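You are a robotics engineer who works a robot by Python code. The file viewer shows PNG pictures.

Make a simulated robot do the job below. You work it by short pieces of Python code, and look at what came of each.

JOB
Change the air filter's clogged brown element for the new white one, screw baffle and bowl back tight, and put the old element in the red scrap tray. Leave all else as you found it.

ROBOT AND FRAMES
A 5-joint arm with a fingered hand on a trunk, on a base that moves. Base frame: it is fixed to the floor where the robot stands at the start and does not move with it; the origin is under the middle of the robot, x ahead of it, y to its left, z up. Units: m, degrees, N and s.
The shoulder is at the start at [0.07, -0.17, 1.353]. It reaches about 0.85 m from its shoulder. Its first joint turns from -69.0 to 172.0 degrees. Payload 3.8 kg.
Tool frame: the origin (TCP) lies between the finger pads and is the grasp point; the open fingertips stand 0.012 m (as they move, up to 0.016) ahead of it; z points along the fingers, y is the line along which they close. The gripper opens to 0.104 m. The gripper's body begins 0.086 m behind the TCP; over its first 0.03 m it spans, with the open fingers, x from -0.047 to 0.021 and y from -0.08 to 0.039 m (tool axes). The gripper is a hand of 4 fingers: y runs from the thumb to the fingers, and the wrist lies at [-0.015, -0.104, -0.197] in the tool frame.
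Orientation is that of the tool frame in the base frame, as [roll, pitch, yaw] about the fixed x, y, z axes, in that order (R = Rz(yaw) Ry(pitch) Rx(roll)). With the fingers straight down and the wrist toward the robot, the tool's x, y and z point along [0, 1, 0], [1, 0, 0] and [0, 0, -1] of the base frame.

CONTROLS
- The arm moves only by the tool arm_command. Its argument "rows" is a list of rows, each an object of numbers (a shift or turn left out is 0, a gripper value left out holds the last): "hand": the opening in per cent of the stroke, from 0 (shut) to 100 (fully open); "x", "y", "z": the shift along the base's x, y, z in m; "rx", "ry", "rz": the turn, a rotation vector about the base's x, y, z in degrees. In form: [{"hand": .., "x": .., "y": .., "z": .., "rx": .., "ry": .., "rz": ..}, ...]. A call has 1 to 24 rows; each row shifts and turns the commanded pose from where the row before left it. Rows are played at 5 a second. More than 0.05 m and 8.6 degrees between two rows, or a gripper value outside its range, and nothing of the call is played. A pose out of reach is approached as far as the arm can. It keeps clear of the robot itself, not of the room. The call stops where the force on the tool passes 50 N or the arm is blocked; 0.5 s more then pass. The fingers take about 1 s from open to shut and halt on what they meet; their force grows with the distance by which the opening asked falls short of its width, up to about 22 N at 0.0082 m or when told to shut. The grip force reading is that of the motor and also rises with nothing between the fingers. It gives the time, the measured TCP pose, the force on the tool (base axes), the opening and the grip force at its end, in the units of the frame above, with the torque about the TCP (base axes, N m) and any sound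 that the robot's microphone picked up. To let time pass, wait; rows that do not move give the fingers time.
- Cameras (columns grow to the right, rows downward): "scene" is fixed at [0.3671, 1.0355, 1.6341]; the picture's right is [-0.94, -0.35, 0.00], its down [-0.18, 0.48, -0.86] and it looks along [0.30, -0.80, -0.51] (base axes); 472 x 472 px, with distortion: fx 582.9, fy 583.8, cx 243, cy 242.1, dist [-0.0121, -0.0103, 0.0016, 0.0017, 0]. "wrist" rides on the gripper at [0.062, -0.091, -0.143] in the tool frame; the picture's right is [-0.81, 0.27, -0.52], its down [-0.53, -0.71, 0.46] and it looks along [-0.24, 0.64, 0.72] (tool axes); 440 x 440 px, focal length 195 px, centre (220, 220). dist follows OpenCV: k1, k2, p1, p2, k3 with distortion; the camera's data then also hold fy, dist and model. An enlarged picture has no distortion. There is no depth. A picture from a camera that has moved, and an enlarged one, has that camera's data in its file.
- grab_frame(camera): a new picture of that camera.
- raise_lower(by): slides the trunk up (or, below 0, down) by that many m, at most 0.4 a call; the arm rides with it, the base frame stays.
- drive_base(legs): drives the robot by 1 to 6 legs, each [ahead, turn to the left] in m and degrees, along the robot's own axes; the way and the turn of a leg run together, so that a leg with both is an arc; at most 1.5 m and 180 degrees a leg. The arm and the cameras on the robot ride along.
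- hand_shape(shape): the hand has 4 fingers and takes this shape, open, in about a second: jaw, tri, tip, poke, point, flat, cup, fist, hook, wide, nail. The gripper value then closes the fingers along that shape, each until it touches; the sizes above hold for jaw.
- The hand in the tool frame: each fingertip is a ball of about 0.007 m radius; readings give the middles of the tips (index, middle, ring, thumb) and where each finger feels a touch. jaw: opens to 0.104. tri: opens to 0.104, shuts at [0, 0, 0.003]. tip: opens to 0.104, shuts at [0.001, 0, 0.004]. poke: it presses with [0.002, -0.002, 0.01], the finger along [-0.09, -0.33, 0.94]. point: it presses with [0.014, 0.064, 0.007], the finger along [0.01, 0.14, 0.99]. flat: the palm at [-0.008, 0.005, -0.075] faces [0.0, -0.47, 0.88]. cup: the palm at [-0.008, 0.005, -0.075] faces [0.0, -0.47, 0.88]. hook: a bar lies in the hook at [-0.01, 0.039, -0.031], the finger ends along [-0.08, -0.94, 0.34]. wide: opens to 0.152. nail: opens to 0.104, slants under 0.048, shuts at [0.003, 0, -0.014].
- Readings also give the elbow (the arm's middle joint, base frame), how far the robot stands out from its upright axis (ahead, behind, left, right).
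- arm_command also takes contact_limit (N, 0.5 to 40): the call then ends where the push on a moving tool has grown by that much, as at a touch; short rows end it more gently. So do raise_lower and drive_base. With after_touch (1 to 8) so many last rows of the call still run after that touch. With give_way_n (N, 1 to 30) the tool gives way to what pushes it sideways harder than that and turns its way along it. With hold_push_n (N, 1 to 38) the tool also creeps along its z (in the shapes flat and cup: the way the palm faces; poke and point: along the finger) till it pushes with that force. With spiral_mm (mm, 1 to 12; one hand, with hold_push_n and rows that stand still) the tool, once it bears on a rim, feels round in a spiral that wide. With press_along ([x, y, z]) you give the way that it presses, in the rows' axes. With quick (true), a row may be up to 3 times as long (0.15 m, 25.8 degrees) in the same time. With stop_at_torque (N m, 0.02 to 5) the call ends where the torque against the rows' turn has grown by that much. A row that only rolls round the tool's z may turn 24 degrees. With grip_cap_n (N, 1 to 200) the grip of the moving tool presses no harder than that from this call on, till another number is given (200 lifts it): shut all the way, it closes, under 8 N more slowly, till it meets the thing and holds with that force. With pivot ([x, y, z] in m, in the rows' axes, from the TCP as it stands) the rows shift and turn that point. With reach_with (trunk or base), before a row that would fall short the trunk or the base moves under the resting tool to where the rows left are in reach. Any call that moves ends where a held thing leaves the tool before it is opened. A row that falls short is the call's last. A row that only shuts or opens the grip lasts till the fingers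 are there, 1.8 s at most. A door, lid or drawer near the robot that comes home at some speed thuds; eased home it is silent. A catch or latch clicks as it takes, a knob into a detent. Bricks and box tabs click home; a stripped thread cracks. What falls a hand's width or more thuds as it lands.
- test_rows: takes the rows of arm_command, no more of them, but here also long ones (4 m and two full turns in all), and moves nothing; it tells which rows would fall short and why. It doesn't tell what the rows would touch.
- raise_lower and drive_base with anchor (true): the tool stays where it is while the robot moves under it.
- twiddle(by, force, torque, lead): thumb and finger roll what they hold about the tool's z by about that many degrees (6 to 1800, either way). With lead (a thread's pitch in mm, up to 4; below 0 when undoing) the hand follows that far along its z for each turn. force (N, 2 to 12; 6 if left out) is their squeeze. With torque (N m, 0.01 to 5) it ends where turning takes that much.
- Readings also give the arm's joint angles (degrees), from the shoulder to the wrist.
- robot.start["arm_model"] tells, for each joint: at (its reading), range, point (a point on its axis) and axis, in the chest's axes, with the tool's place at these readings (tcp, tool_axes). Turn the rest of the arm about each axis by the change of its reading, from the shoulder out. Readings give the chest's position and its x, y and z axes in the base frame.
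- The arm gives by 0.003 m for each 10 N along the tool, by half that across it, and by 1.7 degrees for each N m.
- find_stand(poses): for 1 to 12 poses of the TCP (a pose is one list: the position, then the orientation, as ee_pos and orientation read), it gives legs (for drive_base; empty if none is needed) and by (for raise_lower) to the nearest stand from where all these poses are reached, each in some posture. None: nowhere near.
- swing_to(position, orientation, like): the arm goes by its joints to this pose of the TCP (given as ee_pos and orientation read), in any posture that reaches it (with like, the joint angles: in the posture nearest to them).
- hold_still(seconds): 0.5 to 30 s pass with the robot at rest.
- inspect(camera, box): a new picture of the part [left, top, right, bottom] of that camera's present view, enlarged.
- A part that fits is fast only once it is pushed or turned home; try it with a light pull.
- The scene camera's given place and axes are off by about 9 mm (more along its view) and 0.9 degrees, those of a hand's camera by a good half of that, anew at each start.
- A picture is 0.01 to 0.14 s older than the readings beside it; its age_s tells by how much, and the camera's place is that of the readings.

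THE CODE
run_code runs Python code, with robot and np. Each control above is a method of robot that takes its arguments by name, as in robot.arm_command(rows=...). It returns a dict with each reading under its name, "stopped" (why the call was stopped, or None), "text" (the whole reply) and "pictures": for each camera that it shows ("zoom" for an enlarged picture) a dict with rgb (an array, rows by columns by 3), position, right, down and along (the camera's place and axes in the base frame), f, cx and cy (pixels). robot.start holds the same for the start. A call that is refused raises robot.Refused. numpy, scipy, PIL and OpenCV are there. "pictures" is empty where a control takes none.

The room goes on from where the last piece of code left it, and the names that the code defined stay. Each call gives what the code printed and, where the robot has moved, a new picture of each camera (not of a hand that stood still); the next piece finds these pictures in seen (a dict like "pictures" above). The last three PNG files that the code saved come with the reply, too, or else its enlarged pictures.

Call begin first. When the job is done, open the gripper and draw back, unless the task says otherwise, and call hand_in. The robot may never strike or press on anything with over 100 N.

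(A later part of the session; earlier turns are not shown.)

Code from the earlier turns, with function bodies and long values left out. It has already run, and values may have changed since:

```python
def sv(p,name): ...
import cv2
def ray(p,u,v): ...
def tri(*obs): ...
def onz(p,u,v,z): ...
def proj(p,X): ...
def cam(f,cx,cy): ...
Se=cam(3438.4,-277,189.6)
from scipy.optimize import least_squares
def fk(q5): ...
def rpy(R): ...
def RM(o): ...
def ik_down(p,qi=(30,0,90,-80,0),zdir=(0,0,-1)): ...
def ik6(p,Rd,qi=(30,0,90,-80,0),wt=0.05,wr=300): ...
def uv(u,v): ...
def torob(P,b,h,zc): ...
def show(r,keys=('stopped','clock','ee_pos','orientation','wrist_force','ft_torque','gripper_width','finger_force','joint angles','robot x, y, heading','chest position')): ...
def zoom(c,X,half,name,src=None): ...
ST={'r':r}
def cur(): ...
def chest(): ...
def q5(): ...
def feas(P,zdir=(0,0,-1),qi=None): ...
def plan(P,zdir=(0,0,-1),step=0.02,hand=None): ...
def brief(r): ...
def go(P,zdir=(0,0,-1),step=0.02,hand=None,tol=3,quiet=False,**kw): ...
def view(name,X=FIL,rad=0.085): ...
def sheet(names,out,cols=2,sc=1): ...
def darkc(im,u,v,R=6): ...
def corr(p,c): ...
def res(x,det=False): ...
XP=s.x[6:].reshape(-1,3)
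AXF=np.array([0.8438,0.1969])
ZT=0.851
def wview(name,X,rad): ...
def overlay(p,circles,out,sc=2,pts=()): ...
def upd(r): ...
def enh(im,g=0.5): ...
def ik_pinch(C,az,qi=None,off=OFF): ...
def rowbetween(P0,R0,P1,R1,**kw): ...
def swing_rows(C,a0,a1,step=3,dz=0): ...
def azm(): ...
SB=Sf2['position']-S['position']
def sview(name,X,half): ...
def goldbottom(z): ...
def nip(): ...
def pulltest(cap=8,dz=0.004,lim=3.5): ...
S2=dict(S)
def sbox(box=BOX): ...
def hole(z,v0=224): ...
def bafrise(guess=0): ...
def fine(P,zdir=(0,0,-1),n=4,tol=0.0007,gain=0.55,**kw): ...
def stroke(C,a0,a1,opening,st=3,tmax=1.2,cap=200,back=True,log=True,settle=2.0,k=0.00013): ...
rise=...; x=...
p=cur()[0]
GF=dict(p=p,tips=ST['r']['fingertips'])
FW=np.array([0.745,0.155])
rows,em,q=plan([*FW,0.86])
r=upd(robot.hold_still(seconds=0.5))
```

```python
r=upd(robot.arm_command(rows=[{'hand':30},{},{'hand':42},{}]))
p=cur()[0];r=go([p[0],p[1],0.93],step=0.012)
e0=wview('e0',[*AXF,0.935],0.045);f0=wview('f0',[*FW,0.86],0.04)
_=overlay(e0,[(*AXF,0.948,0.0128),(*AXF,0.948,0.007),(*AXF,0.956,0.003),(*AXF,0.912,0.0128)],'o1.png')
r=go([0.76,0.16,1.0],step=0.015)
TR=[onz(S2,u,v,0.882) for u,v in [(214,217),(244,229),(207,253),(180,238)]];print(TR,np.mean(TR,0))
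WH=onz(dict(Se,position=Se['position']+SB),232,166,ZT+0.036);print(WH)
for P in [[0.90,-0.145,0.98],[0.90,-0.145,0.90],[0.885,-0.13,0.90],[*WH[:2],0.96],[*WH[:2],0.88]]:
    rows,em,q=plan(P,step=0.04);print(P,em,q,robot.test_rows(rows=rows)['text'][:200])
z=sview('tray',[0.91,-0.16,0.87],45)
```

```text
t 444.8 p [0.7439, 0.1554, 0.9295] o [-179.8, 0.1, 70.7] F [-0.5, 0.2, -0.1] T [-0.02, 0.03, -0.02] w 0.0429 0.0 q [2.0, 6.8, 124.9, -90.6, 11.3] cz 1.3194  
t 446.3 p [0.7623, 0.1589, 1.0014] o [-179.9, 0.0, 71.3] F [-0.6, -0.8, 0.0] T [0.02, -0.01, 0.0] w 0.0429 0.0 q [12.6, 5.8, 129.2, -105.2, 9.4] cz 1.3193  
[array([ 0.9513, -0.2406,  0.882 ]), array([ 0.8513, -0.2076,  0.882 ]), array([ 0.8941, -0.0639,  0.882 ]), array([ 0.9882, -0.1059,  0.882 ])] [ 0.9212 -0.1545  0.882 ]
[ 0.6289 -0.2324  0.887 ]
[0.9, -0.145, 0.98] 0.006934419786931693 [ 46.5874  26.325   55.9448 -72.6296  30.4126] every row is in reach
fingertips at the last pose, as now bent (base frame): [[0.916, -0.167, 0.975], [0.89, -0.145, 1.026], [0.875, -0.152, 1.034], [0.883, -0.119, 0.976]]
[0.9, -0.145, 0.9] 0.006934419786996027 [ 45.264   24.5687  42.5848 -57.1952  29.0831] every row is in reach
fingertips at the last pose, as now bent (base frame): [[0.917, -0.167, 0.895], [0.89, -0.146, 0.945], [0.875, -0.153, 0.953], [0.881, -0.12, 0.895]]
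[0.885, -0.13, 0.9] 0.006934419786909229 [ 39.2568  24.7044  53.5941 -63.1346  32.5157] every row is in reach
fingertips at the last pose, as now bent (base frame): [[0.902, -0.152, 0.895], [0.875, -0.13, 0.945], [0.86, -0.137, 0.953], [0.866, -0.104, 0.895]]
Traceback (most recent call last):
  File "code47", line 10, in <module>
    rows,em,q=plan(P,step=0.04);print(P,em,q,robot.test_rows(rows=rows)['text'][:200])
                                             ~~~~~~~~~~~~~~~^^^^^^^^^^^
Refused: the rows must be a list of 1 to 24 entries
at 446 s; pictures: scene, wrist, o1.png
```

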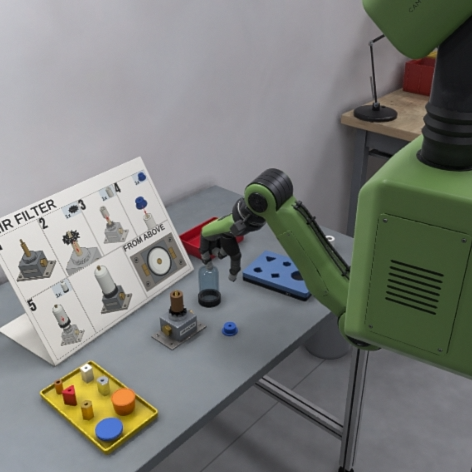

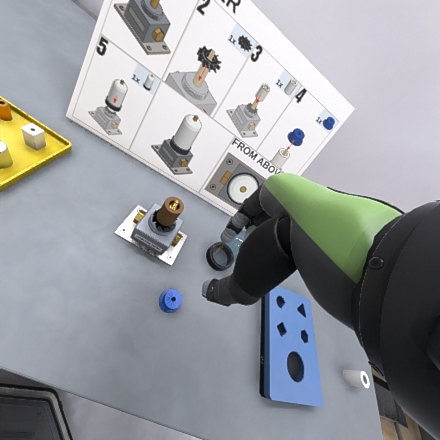

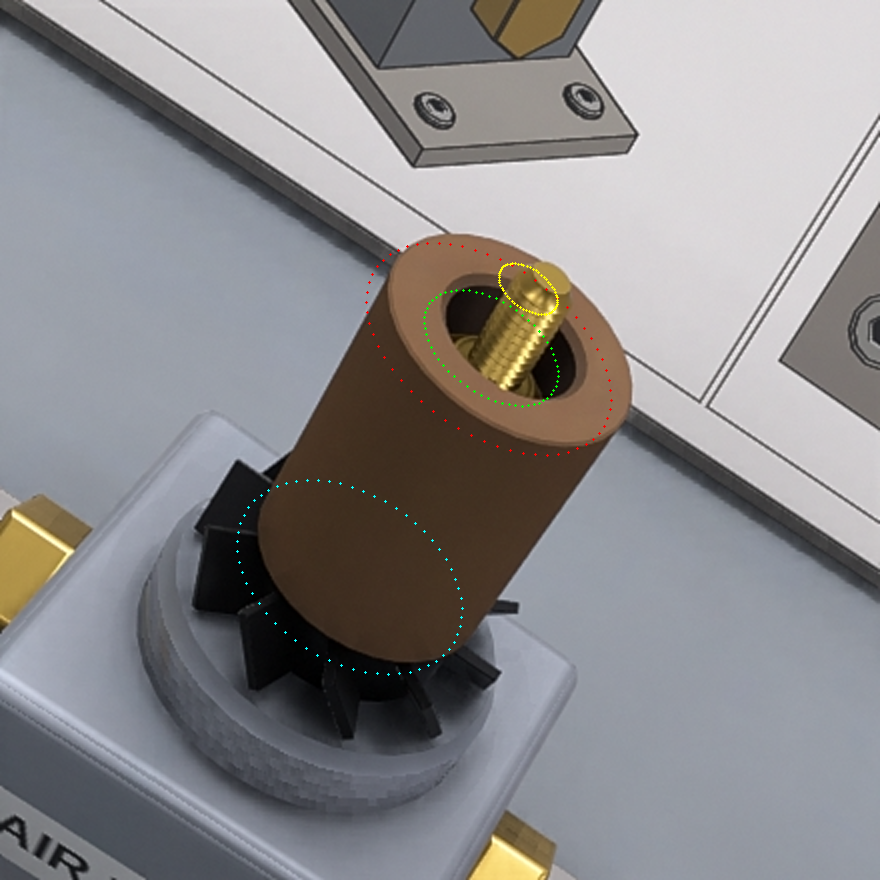

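```python
r=go([*AXF,0.995],step=0.015,hand=42);fine([*AXF,0.985])
e1=wview('e1',[*AXF,0.935],0.04)
r=go([*AXF,0.942],step=0.005,contact_limit=3);fine([*AXF,0.942],contact_limit=3)
r=upd(robot.arm_command(rows=[{'hand':0},{},{}],grip_cap_n=7));brief(r);print(r['fingertips'],r.get('touch'),r['mean force'])
GE=cur();e2=wview('e2',[*AXF,0.935],0.04)
p=cur()[0];r=go(p+[0,0,0.06],step=0.004,contact_limit=3)
sv(sbox(),'b1.png');sv(wview('w',[*AXF,0.945],0.05),'w.png')
```

```text
t 448.2 p [0.8423, 0.1993, 0.9948] o [179.8, -0.1, 83.7] F [-0.4, -0.1, -0.2] T [0.05, -0.02, -0.01] w 0.0429 0.0 q [21.7, -2.4, 112.7, -97.3, -3.5] cz 1.3194  
t 452.3 p [0.8459, 0.1959, 0.9848] o [-179.7, -0.1, 83.5] F [0.0, -0.4, 0.7] T [0.0, 0.01, -0.02] w 0.0429 0.1 q [21.3, -2.2, 111.2, -96.0, -3.3] cz 1.3194  
t 454.5 p [0.8412, 0.1976, 0.9415] o [-179.6, -0.1, 83.5] F [0.4, 0.7, -0.1] T [0.0, 0.01, 0.0] w 0.0429 0.1 q [16.9, -2.3, 107.9, -88.3, -3.5] cz 1.3194  
t 459.1 p [0.8441, 0.1975, 0.9419] o [-179.7, 0.0, 83.5] F [1.1, 0.3, -0.2] T [0.01, 0.01, 0.02] w 0.0429 0.1 q [17.2, -2.2, 107.4, -87.8, -3.5] cz 1.3194  
t 461.1 p [0.8441, 0.1977, 0.9417] o [-179.7, 0.0, 83.5] F [-0.4, -0.2, 0.4] T [0.03, 0.03, -0.02] w 0.0203 6.8 q [17.2, -2.2, 107.3, -87.7, -3.5] cz 1.3194  
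[[0.001, 0.0165, 0.0044], [-0.0079, -0.0037, -0.0548], [-0.0251, -0.0063, -0.0633], [-0.0004, -0.0192, 0.003]] [[0.001, 0.0121, 0.0039], None, None, [-0.0009, -0.0132, 0.0039]] [0.2, -0.22, -0.02]
t 464.7 p [0.8429, 0.1959, 1.0033] o [-179.7, -0.1, 83.5] F [1.0, 0.2, 0.6] T [0.02, 0.01, -0.01] w 0.018 6.9 q [22.9, -2.3, 113.0, -99.2, -3.3] cz 1.3194
at 465 s; pictures: scene, wrist, b1.png, w.png
```

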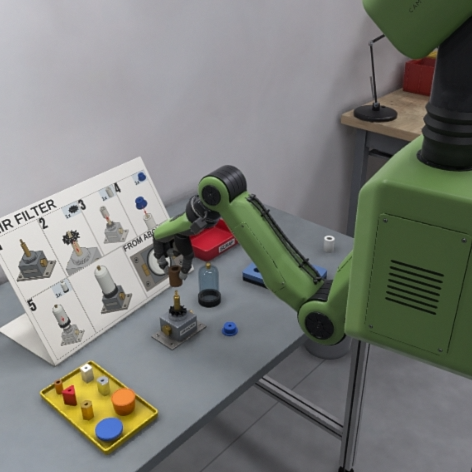

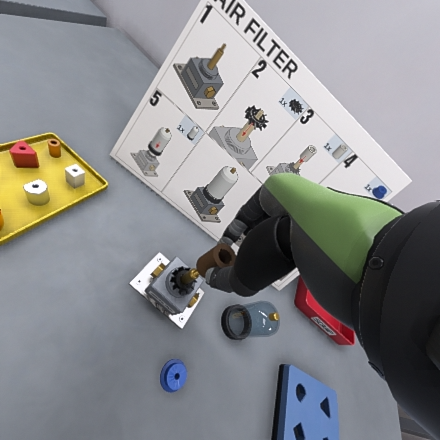

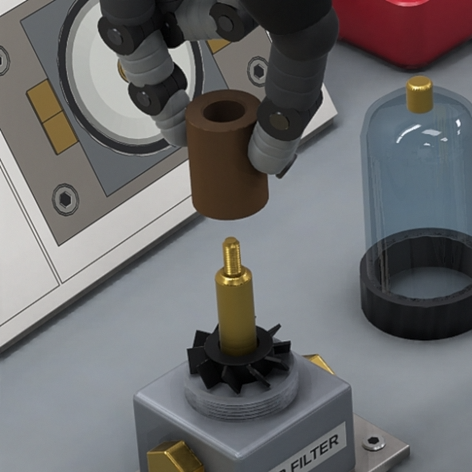

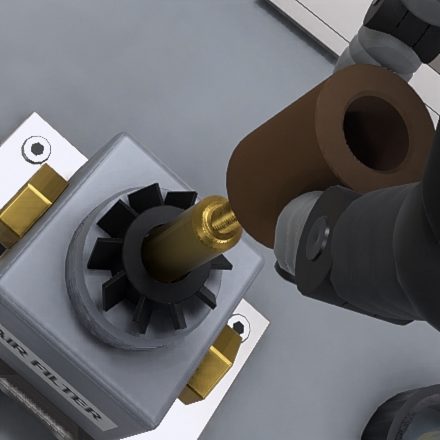

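```python
r=go([0.843,0.196,1.025],step=0.012)
r=go([0.86,-0.05,1.025],step=0.02)
r=go([0.905,-0.15,0.96],step=0.015);print(r['fingertips'])
t=wview('t',[0.915,-0.15,0.87],0.11);_=overlay(t,[(0.905,-0.15,0.854,0.0128)],'o1.png',pts=TR)
z=sview('tray',[0.91,-0.16,0.90],50)
```

```text
t 465.7 p [0.8443, 0.1963, 1.0247] o [179.5, 0.1, 83.6] F [0.8, 0.2, 0.2] T [-0.01, 0.0, -0.03] w 0.018 7.0 q [25.0, -2.3, 114.6, -102.2, -3.3] cz 1.3194  
t 468.8 p [0.8583, -0.0473, 1.0235] o [-180.0, 0.1, 38.4] F [0.5, 0.0, -0.5] T [0.02, -0.01, -0.03] w 0.018 7.2 q [35.0, 23.7, 90.1, -95.1, 33.1] cz 1.3194  
t 471.0 p [0.9068, -0.1492, 0.9596] o [-179.6, -0.2, 36.1] F [-0.1, -0.9, 0.1] T [0.03, 0.0, 0.03] w 0.018 6.3 q [48.4, 25.7, 48.8, -67.0, 29.1] cz 1.3194  
[[0.0004, 0.0173, 0.0045], [-0.0073, -0.0032, -0.0594], [-0.0252, -0.0035, -0.0656], [0.0, -0.0181, 0.0029]]
at 471 s; pictures: scene, wrist, o1.png, tray.png
```

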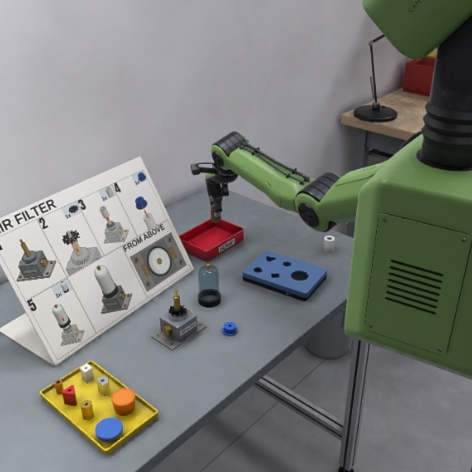

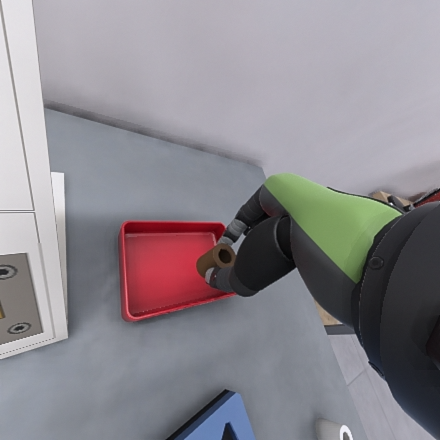

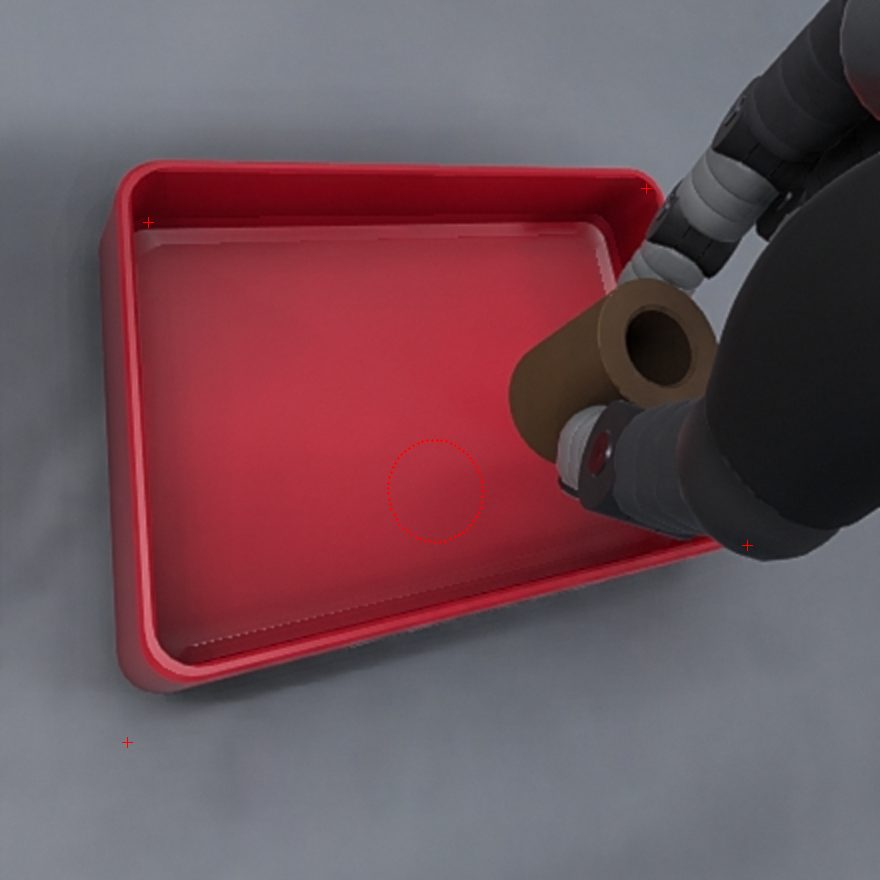

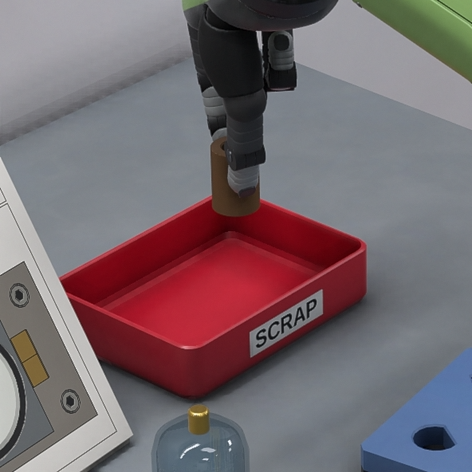

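```python
rows,em,q=plan([0.918,-0.148,0.878]);print(em,q,robot.test_rows(rows=rows)['text'][:200])
r=go([0.918,-0.148,0.905],step=0.012,contact_limit=4)
r=go([0.918,-0.148,0.876],step=0.002,contact_limit=2.0)
r=upd(robot.hold_still(seconds=0.5));brief(r)
z=sview('tray0',[0.92,-0.15,0.88],35)
if r['ee_pos'][2]<0.89:
    r=upd(robot.arm_command(rows=[{'hand':30},{},{'hand':40},{}]))
    p=cur()[0];r=go([p[0],p[1],0.97],step=0.012)
z=sview('tray',[0.92,-0.15,0.88],45)
```

```text
0.007012162436234615 [ 56.1837  23.216   17.6375 -40.9431  21.3562] every row is in reach
fingertips at the last pose, as now bent (base frame): [[0.929, -0.162, 0.875], [0.909, -0.153, 0.937], [0.896, -0.164, 0.945], [0.904, -0.137, 0.875]]
t 473.6 p [0.9163, -0.15, 0.9046] o [179.7, 0.1, 40.9] F [-0.3, 0.6, 0.6] T [0.01, 0.0, -0.01] w 0.018 6.9 q [51.5, 24.0, 32.0, -51.4, 24.5] cz 1.3194  
t 477.0 p [0.9188, -0.1487, 0.8819] o [179.7, 0.2, 42.9] F [-0.6, 0.3, 1.2] T [-0.03, -0.02, 0.01] w 0.018 7.2 q [55.5, 23.3, 19.9, -42.5, 21.6] cz 1.3193 STOP stopped in row 15: the force on the tool changed by as much as was asked; the commanded pose now lies on the row's line, as far along as the tool got
t 477.6 p [0.9189, -0.1487, 0.8819] o [179.7, 0.2, 42.9] F [-0.3, 0.5, 0.5] T [0.03, 0.0, -0.03] w 0.018 7.0 q [55.5, 23.3, 19.9, -42.5, 21.6] cz 1.3194  
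t 482.1 p [0.9179, -0.1484, 0.9719] o [-179.9, 0.4, 38.6] F [0.7, -0.2, -0.3] T [0.01, 0.0, -0.01] w 0.0405 0.0 q [51.2, 25.2, 46.2, -66.4, 25.9] cz 1.3193
at 482 s; pictures: scene, wrist, tray0.png, tray.png
```

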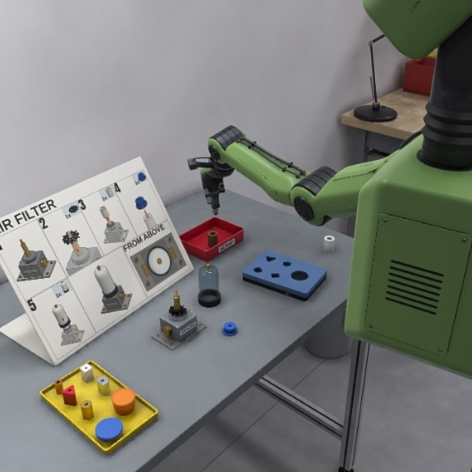

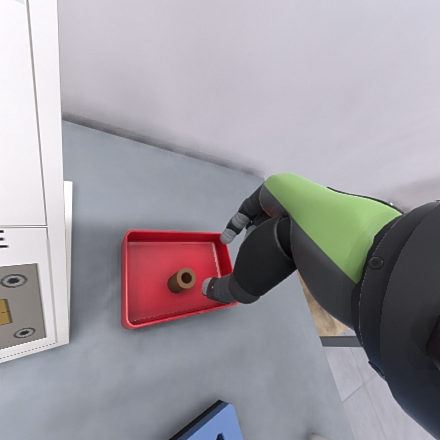

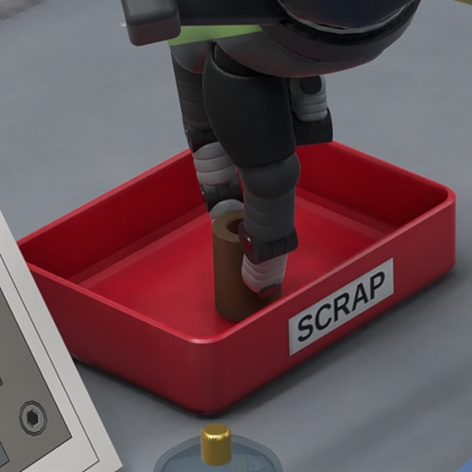

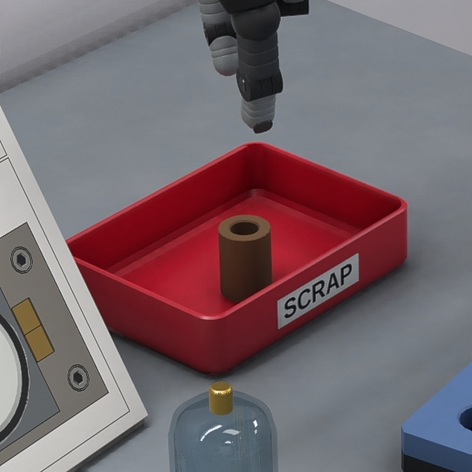

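```python
for z in [0.98,0.94,0.90,0.88]:
    R,q,e=feas([*WH[:2],z],qi=[29,43,55,-99,99]);print(z,q.round(1),round(e,1),rpy(R).round(0))
c,Rc=chest()
for h in [-25,-30,-35]:
    for z in [1.0,0.88]:
        p=torob([*WH[:2],z],c[:2],h,c[2]);q,e,yw=ik_down(p);print(h,p.round(3),q.round(0),round(e,1),round(yw))
print(ST['r']['stands out'])
```

```text
0.98 [  31.3   45.2   65.6 -115.   100.5] 12.3 [180.  -0. -51.]
0.94 [  35.3   42.4   53.6 -114.4  113.9] 0.0 [180.  -0. -67.]
0.9 [  30.2   41.    54.5 -106.4  109.6] 0.0 [180.  -0. -58.]
0.88 [  27.2   40.5   55.7 -101.7  106.5] 0.0 [180.  -0. -52.]
-25 [ 0.554 -0.47  -0.319] [ 30.  34.  88. -98.  54.] 0.0 25
-25 [ 0.554 -0.47  -0.439] [ 21.  30.  76. -75.  51.] 0.0 33
-30 [ 0.593 -0.42  -0.319] [ 32.  28.  87. -93.  41.] 0.0 40
-30 [ 0.593 -0.42  -0.439] [ 25.  25.  74. -71.  39.] 0.0 46
-35 [ 0.627 -0.367 -0.319] [ 35.  22.  84. -89.  30.] 0.0 53
-35 [ 0.627 -0.367 -0.439] [ 29.  19.  71. -68.  29.] 0.0 57
[0.73, 0.272, 0.309, 0.522]
at 482 s; pictures: none, as the robot has not moved
```

```python
r=go([0.836,-0.088,1.01],step=0.02)
r=upd(robot.drive_base(legs=[[0,-20]],contact_limit=10));brief(r);print(r['robot x, y, heading'])
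r=upd(robot.hold_still(seconds=0.5))
r=go([*WH[:2],0.96],step=0.015);r=upd(robot.hold_still(seconds=0.7))
w1=wview('w1',[*WH[:2],0.875],0.04);_=overlay(w1,[(*WH[:2],ZT+0.036,0.0128),(*WH[:2],ZT,0.0128)],'o1.png')
```

```text
t 483.9 p [0.8362, -0.0883, 1.0079] o [179.7, -0.2, 29.3] F [0.0, 0.1, -0.2] T [-0.01, 0.02, 0.0] w 0.0407 0.1 q [32.8, 28.0, 87.7, -93.8, 41.0] cz 1.3179  
t 487.2 p [0.6228, -0.2332, 1.0082] o [179.8, -0.2, 8.8] F [-0.2, -0.6, -0.1] T [-0.03, 0.01, -0.01] w 0.0407 0.0 q [32.7, 28.0, 87.9, -94.0, 41.0] cz 1.3185  
[0.3276, 0.4292, -30.7]
t 489.6 p [0.6302, -0.234, 0.9598] o [179.9, -0.1, 12.2] F [-0.2, 0.9, 0.1] T [-0.03, 0.02, -0.01] w 0.0407 0.1 q [29.8, 26.3, 82.7, -85.1, 39.6] cz 1.3185
at 490 s; pictures: scene, wrist, o1.png
```

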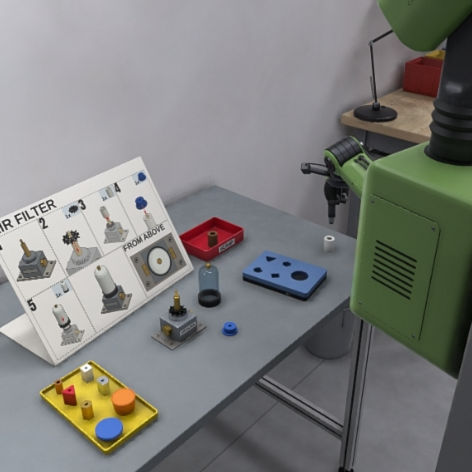

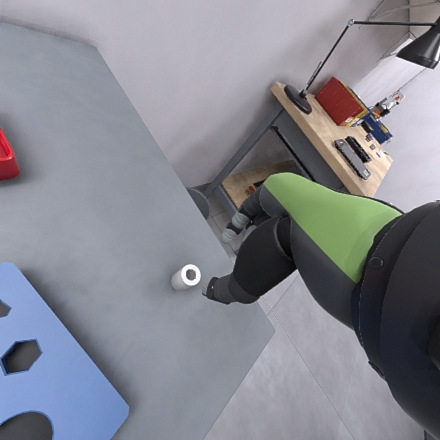

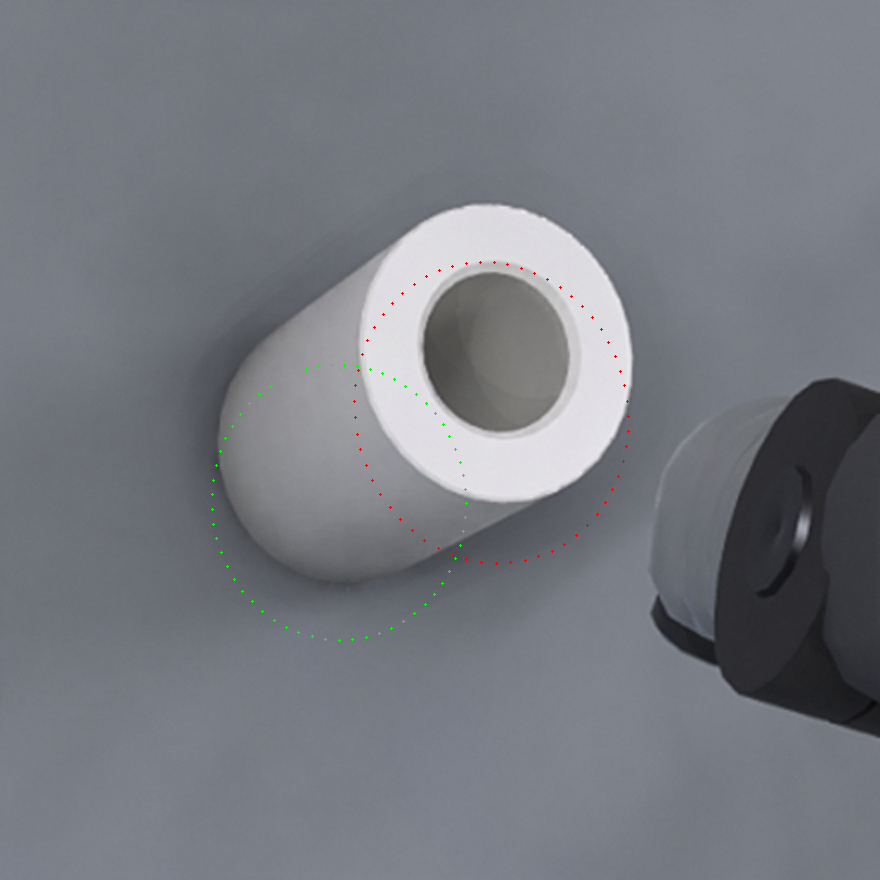

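```python
WT=onz(w1,496/2,353/2,ZT+0.036);print(WT)
r=go([*WT[:2],0.915],step=0.012);fine([*WT[:2],0.912])
w2=wview('w2',[*WT[:2],0.875],0.035)
def whitetop(w,z):
    g=w['rgb'].astype(float).min(2);t=(np.percentile(g,99)+np.percentile(g,80))/2
    m=(g>np.percentile(g,99)-28).astype(np.uint8);m=cv2.morphologyEx(m,cv2.MORPH_OPEN,np.ones((3,3)))
    cs,_=cv2.findContours(m,cv2.RETR_EXTERNAL,cv2.CHAIN_APPROX_NONE);c=max(cs,key=cv2.contourArea)[:,0]
    P=np.array([onz(w,u+.5,v+.5,z) for u,v in c])
    s=least_squares(lambda x:np.hypot(P[:,0]-x[0],P[:,1]-x[1])-x[2],[*P[:,:2].mean(0),0.0125],loss='soft_l1',f_scale=0.0003);return s.x
print(whitetop(w1,0.887),whitetop(w2,0.887))
_=overlay(w2,[(*WT[:2],ZT+0.036,0.0128),(*WT[:2],ZT,0.0128)],'o1.png')
```

```text
[ 0.6317 -0.2364  0.887 ]
t 491.7 p [0.6307, -0.2379, 0.9133] o [179.9, 0.1, 14.6] F [0.2, -0.4, -0.1] T [0.01, 0.03, 0.02] w 0.0407 0.1 q [27.7, 25.3, 76.6, -76.3, 38.7] cz 1.3185  
t 495.2 p [0.6315, -0.2358, 0.9121] o [180.0, 0.0, 14.6] F [-0.3, -0.1, 0.0] T [0.01, -0.02, -0.04] w 0.0407 0.0 q [27.5, 25.2, 76.9, -76.4, 38.8] cz 1.3185  
[ 0.6316 -0.2369  0.0127] [ 0.6382 -0.2365  0.0366]
at 495 s; pictures: scene, wrist, o1.png
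```

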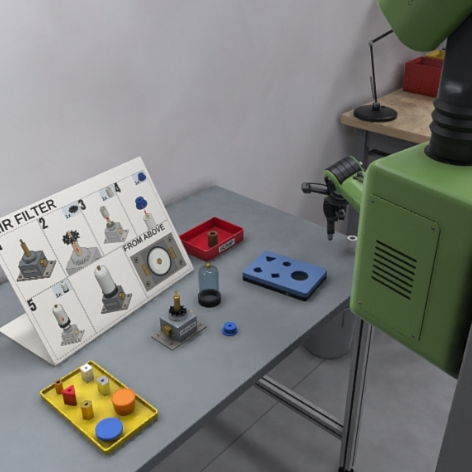

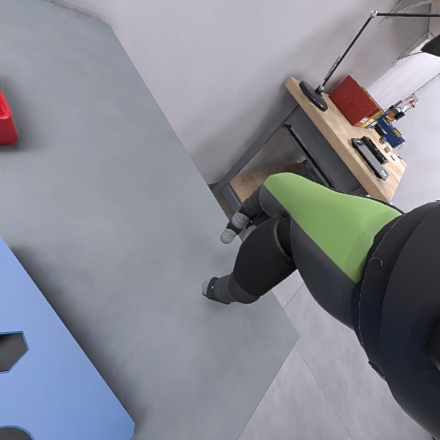

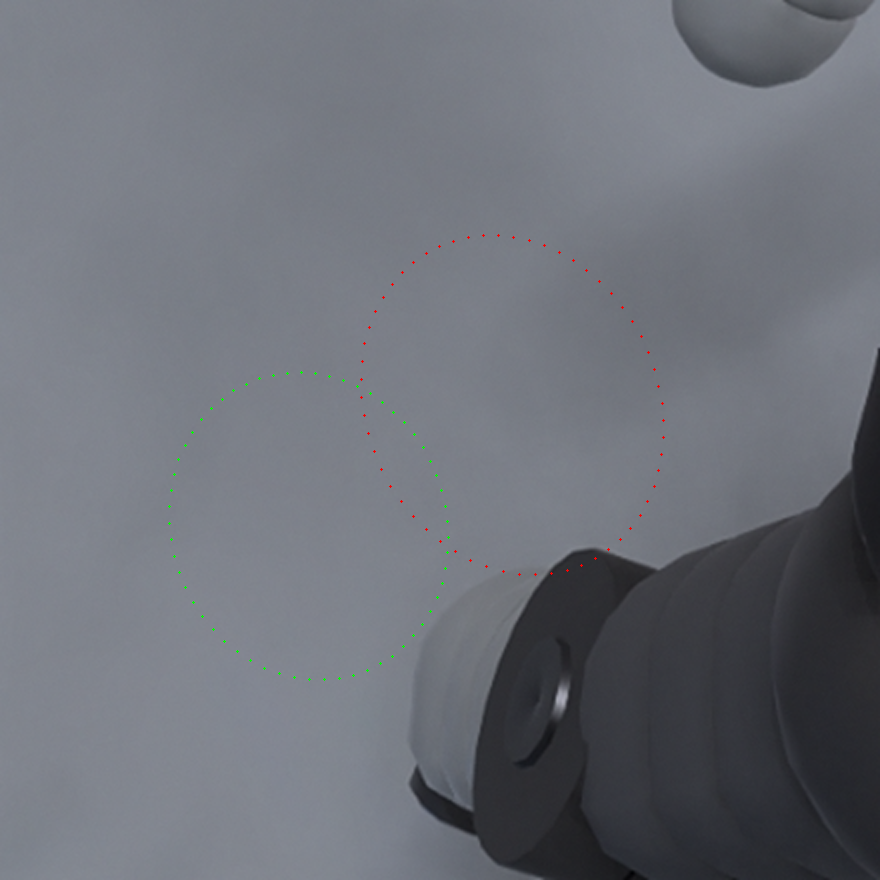

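```python
z=robot.inspect(camera='scene',box=[305,200,385,280])['pictures']['zoom'];sv(z,'b0.png')
print(ST['r']['text'])
r=go([*WT[:2],0.99],step=0.012);r=upd(robot.hold_still(seconds=1.0));print(r['text'])
z=robot.inspect(camera='scene',box=[305,200,385,280])['pictures']['zoom'];sv(z,'b1.png')
```

```text
clock: 495.2
ee_pos: [0.6315, -0.2358, 0.9121]
orientation: [180.0, 0.0, 14.6]
wrist_force: [-0.3, -0.1, 0.0]
mean force: [-0.2, 0.17, 0.2]
ft_torque: [0.01, -0.02, -0.04]
gripper_width: 0.0407
finger_force: 0.0
shape: tip
fingertips: [[-0.0001, 0.0281, 0.0038], [-0.0082, -0.0024, -0.0474], [-0.0242, -0.0075, -0.0546], [0.0, -0.0289, 0.0027]]
joint angles: [27.5, 25.2, 0.0, 76.9, 0.0, -76.4, 38.8]
elbow: [0.3696, 0.0399, 1.0613]
trunk travel left (down, up): [-0.771, 0.169]
robot x, y, heading: [0.3276, 0.4292, -30.6]
stands out: [0.645, 0.272, 0.309, 0.473]
chest position: [0.3241, 0.4273, 1.3185]
chest axes: [[0.8622, -0.5066, 0.0], [0.5066, 0.8622, 0.0002], [-0.0001, -0.0002, 1.0]]
t 497.8 p [0.6303, -0.2335, 0.9915] o [179.8, 0.1, 11.3] F [0.3, 0.1, 0.1] T [0.01, -0.02, 0.02] w 0.0407 0.1 q [32.2, 27.0, 85.5, -90.2, 39.2] cz 1.3185  
clock: 498.8
ee_pos: [0.6295, -0.2345, 0.9921]
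orientation: [179.7, 0.1, 11.3]
wrist_force: [-0.7, 0.5, 0.3]
mean force: [0.18, 0.16, -0.13]
ft_torque: [0.01, 0.0, 0.01]
gripper_width: 0.0407
finger_force: 0.1
shape: tip
fingertips: [[-0.0001, 0.0281, 0.0038], [-0.0082, -0.0024, -0.0474], [-0.0242, -0.0075, -0.0546], [0.0, -0.0289, 0.0027]]
joint angles: [32.2, 27.0, 0.0, 85.5, 0.0, -90.3, 39.2]
elbow: [0.3823, 0.0211, 1.0791]
trunk travel left (down, up): [-0.771, 0.169]
robot x, y, heading: [0.3276, 0.4292, -30.6]
stands out: [0.642, 0.272, 0.309, 0.472]
chest position: [0.3241, 0.4273, 1.3185]
chest axes: [[0.8622, -0.5066, 0.0], [0.5066, 0.8622, 0.0002], [-0.0001, -0.0002, 1.0]]
at 499 s; pictures: scene, wrist, b0.png, b1.png
```

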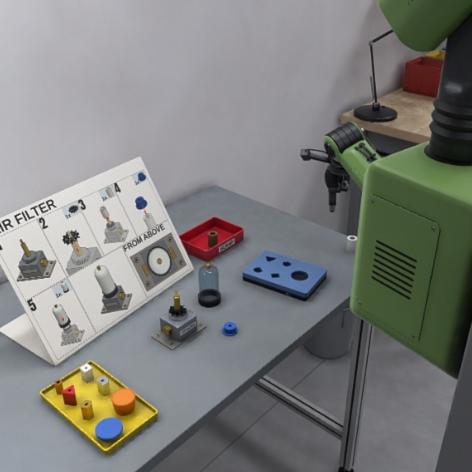

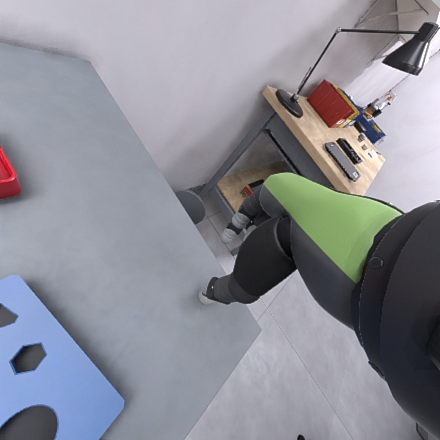

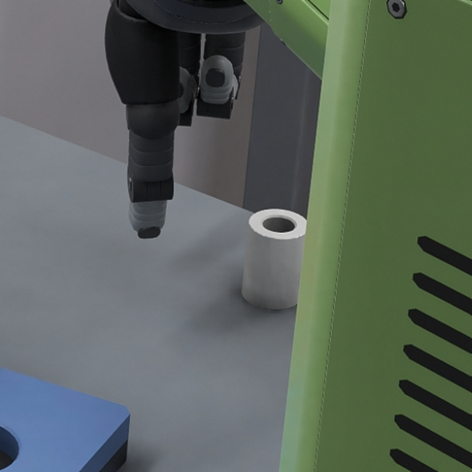

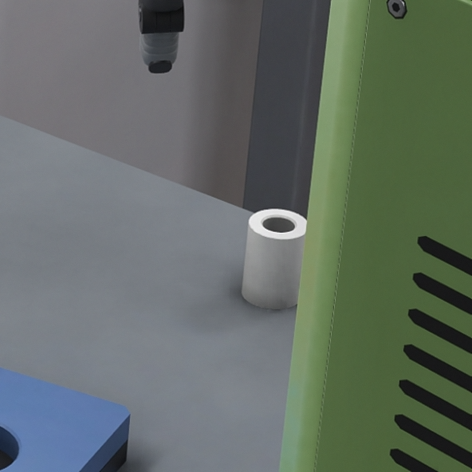

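```python
zz=dict(z);zz['position']=z['position']+SB
W2=onz(zz,279,224,0.887)+(np.array([0.6316,-0.2369,0.887])-WH);print(W2)
r=go([W2[0],W2[1]-0.005,0.97],step=0.012);r=upd(robot.hold_still(seconds=0.7))
w1=wview('w1',[*W2[:2],0.875],0.04);print(whitetop(w1,0.887));_=overlay(w1,[(*W2[:2],ZT+0.036,0.0128),(*W2[:2],ZT,0.0128)],'o1.png')
```

```text
[ 0.5771 -0.2586  0.887 ]
t 500.5 p [0.5786, -0.2651, 0.9679] o [-179.6, 0.1, -1.3] F [-0.7, 0.8, -0.8] T [0.01, 0.0, -0.02] w 0.0407 0.0 q [29.3, 31.9, 81.9, -90.0, 50.3] cz 1.3185  
[ 0.578  -0.2597  0.0127]
at 501 s; pictures: scene, wrist, o1.png
```

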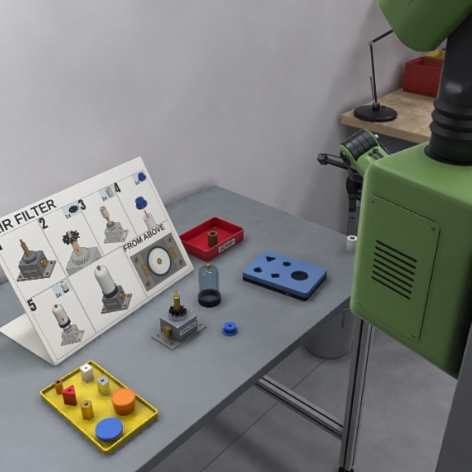

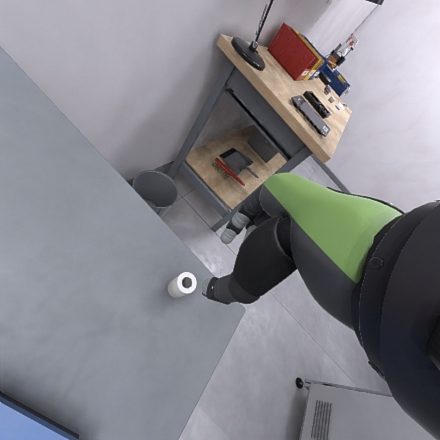

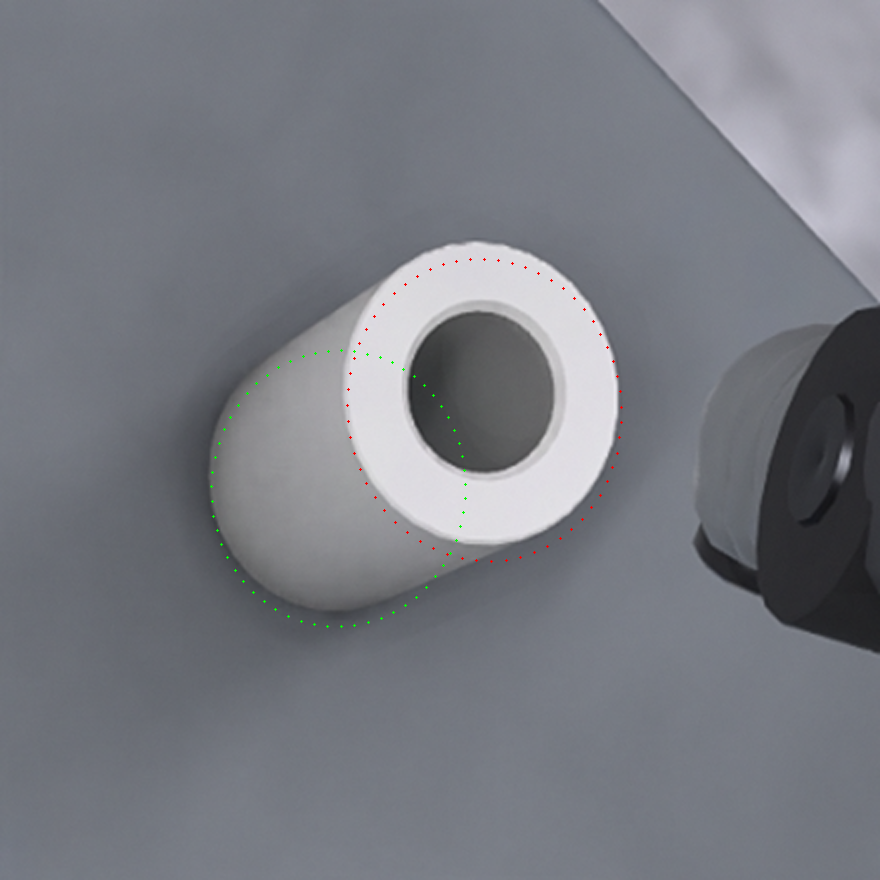

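```python
WT=np.array([0.578,-0.2597,0.887])
r=go([*WT[:2],0.915],step=0.01,hand=46);fine([*WT[:2],0.912])
w2=wview('w2',[*WT[:2],0.875],0.035);print(whitetop(w2,0.887))
_=overlay(w2,[(*WT[:2],ZT+0.036,0.0128),(*WT[:2],ZT,0.0128)],'o1.png')
```

```text
t 502.8 p [0.5787, -0.2584, 0.9169] o [-179.9, 0.1, 2.3] F [-0.4, -0.6, -0.8] T [0.01, -0.03, -0.02] w 0.0471 0.0 q [25.0, 30.4, 78.7, -81.1, 49.6] cz 1.3185  
t 507.0 p [0.5775, -0.2587, 0.9111] o [-180.0, 0.1, 2.9] F [0.3, 0.6, -0.5] T [0.02, -0.01, -0.03] w 0.0471 0.0 q [24.6, 30.3, 78.2, -80.1, 49.4] cz 1.3185  
[ 0.5785 -0.2608  0.0127]
at 507 s; pictures: scene, wrist, o1.png
```

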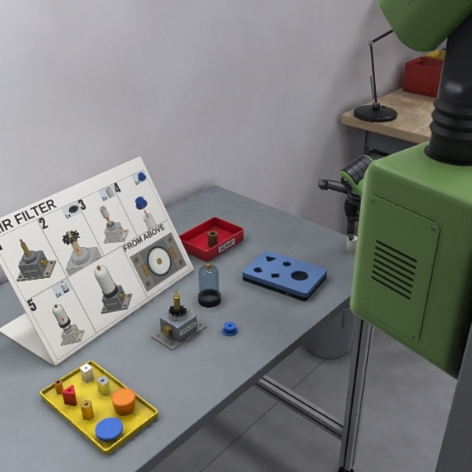

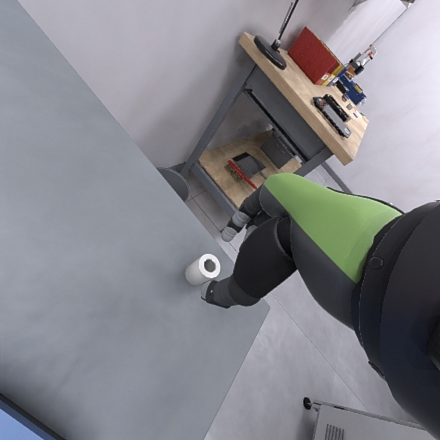

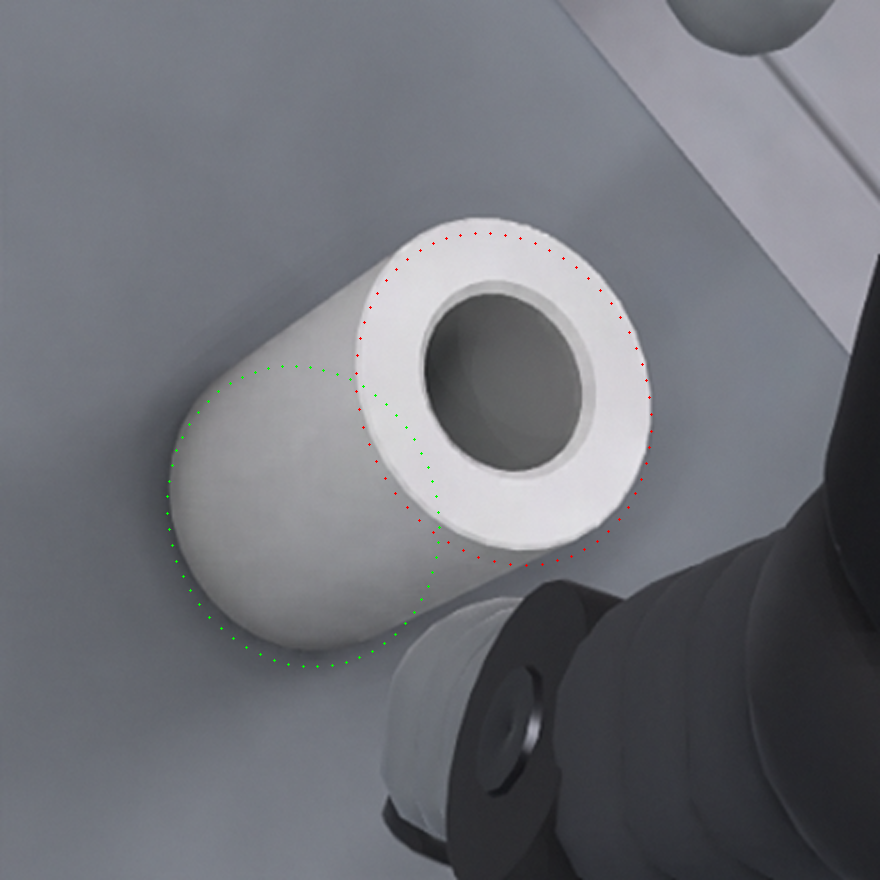

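```python
WT=np.array([0.5784,-0.2606,0.887])
r=go([*WT[:2],0.880],step=0.005,contact_limit=2.5);fine([*WT[:2],0.880],contact_limit=2.5)
w3=wview('w3',[*WT[:2],0.875],0.035)
r=upd(robot.arm_command(rows=[{'hand':0},{},{}],grip_cap_n=7));brief(r);print(r['fingertips'],r.get('touch'),r['mean force'])
GW=cur();w4=wview('w4',[*WT[:2],0.875],0.035)
if r['gripper_width']>0.012:
    p=cur()[0];r=go(p+[0,0,0.04],step=0.006)
    r=upd(robot.hold_still(seconds=0.7));print(r['fingertips'])
    w5=wview('w5',cur()[0]+[0,0,-0.005],0.035)
    sheet(['w3','w4','w5'],'s1.png',cols=3)
```

```text
t 509.0 p [0.5786, -0.2622, 0.8807] o [-179.9, 0.3, 5.4] F [0.7, 0.6, -0.9] T [0.02, 0.02, -0.01] w 0.0471 0.0 q [23.7, 29.3, 73.5, -73.6, 47.9] cz 1.3185  
t 514.3 p [0.5776, -0.2598, 0.8802] o [-179.6, 0.3, 5.4] F [-1.4, 0.1, 0.2] T [-0.05, -0.03, 0.03] w 0.0471 0.0 q [23.8, 29.3, 73.4, -73.8, 47.8] cz 1.3185  
t 516.4 p [0.5777, -0.2599, 0.88] o [-179.6, 0.3, 5.4] F [0.1, 0.7, -0.4] T [-0.01, 0.02, 0.01] w 0.0186 7.0 q [23.8, 29.2, 73.3, -73.7, 47.8] cz 1.3185  
[[0.0001, 0.0154, 0.0047], [-0.0083, -0.0033, -0.0554], [-0.0246, -0.0064, -0.0631], [-0.0004, -0.0194, 0.0027]] [[-0.0012, 0.0115, 0.0045], None, None, [-0.0022, -0.0147, 0.0039]] [0.02, -0.14, 0.2]
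t 518.8 p [0.5801, -0.2618, 0.9193] o [-179.8, 0.1, 2.2] F [0.7, -0.6, 0.2] T [0.02, -0.01, -0.01] w 0.0182 7.0 q [25.5, 30.4, 78.2, -81.2, 49.6] cz 1.3185  
[[0.0001, 0.0154, 0.0047], [-0.0078, -0.0026, -0.0587], [-0.0254, -0.0053, -0.0648], [-0.0004, -0.0194, 0.0027]]
at 520 s; pictures: scene, wrist, s1.png
```

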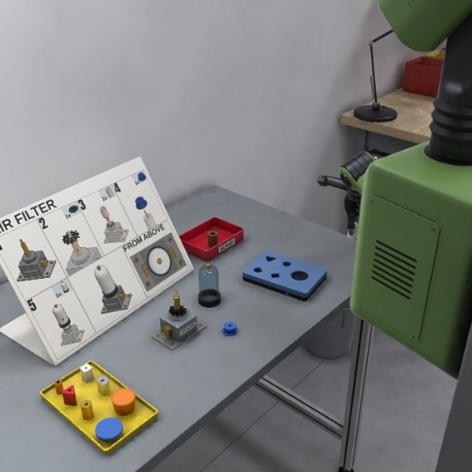

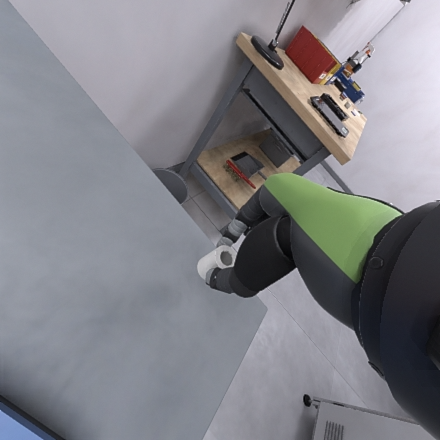

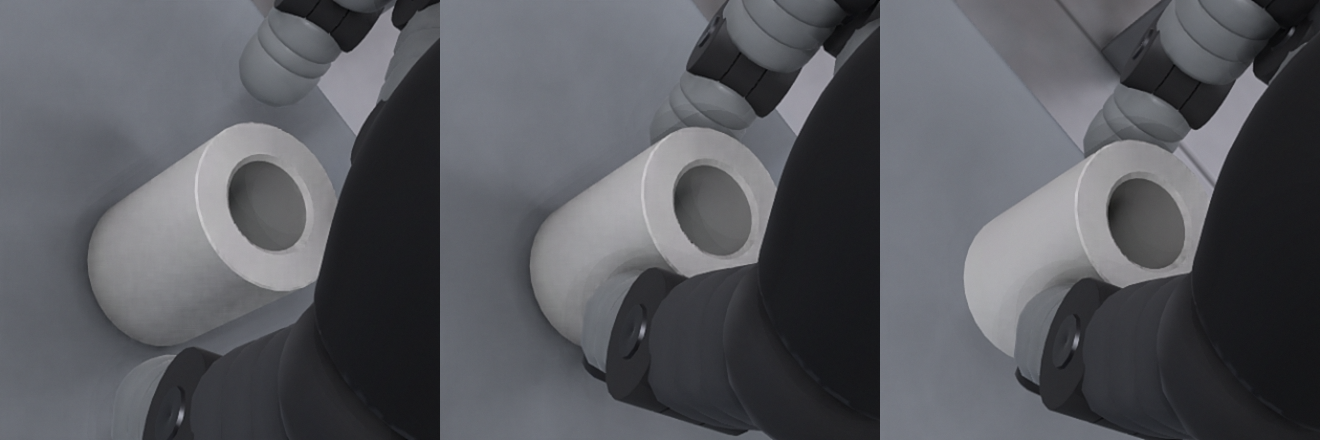

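```python
r=go([0.62,-0.20,1.025],step=0.015)
r=upd(robot.drive_base(legs=[[0,20.5]],contact_limit=10));brief(r);print(r['robot x, y, heading'])
r=upd(robot.hold_still(seconds=0.5))
r=go([*AXF,1.025],step=0.015);r=go([*AXF,1.0],step=0.008);r=fine([*AXF,0.998]);print(r['fingertips'])
sA=sbox();wA=wview('wA',[*AXF,0.96],0.05)
t=cur()[0]
CE=[(t[0],t[1],t[2]+0.007,0.0127),(t[0],t[1],t[2]-0.029,0.0127),(*AXF,0.944,0.0063),(*AXF,0.957,0.002),(*AXF,0.912,0.0063)]
_=overlay(sA,CE,'o2.png');_=overlay(wA,CE,'o1.png',pts=XP[:4])
```

```text
t 521.9 p [0.6175, -0.1981, 1.0252] o [179.7, 0.0, 10.5] F [0.4, 0.2, -0.2] T [-0.01, -0.01, 0.08] w 0.0186 7.4 q [30.0, 27.3, 98.0, -101.1, 40.9] cz 1.3185  
t 525.3 p [0.8206, -0.0541, 1.0256] o [179.6, 0.0, 31.2] F [-0.8, -0.7, 0.3] T [-0.01, -0.02, -0.01] w 0.0176 7.0 q [30.0, 27.4, 97.9, -101.0, 41.0] cz 1.3185  
[0.3229, 0.4277, -9.7]
t 529.6 p [0.8448, 0.1963, 1.025] o [-179.9, 0.3, 83.7] F [0.1, 0.2, -0.4] T [-0.01, -0.01, 0.0] w 0.0189 6.9 q [25.4, -1.9, 114.5, -103.1, -3.2] cz 1.3181  
t 531.4 p [0.843, 0.199, 0.9999] o [179.7, -0.3, 83.4] F [0.1, 0.4, -0.1] T [0.01, -0.01, 0.01] w 0.0189 7.3 q [22.1, -2.1, 113.4, -98.2, -2.7] cz 1.3181  
t 536.1 p [0.8439, 0.1955, 0.9982] o [-179.8, 0.2, 83.6] F [-0.2, -0.5, -0.5] T [0.0, 0.03, 0.03] w 0.0188 7.2 q [22.4, -1.8, 112.9, -98.5, -3.2] cz 1.3181  
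[[0.0001, 0.0154, 0.0047], [-0.0083, -0.0019, -0.06], [-0.0253, -0.0042, -0.0668], [0.0001, -0.0191, 0.0035]]
at 536 s; pictures: scene, wrist, o2.png, o1.png
```

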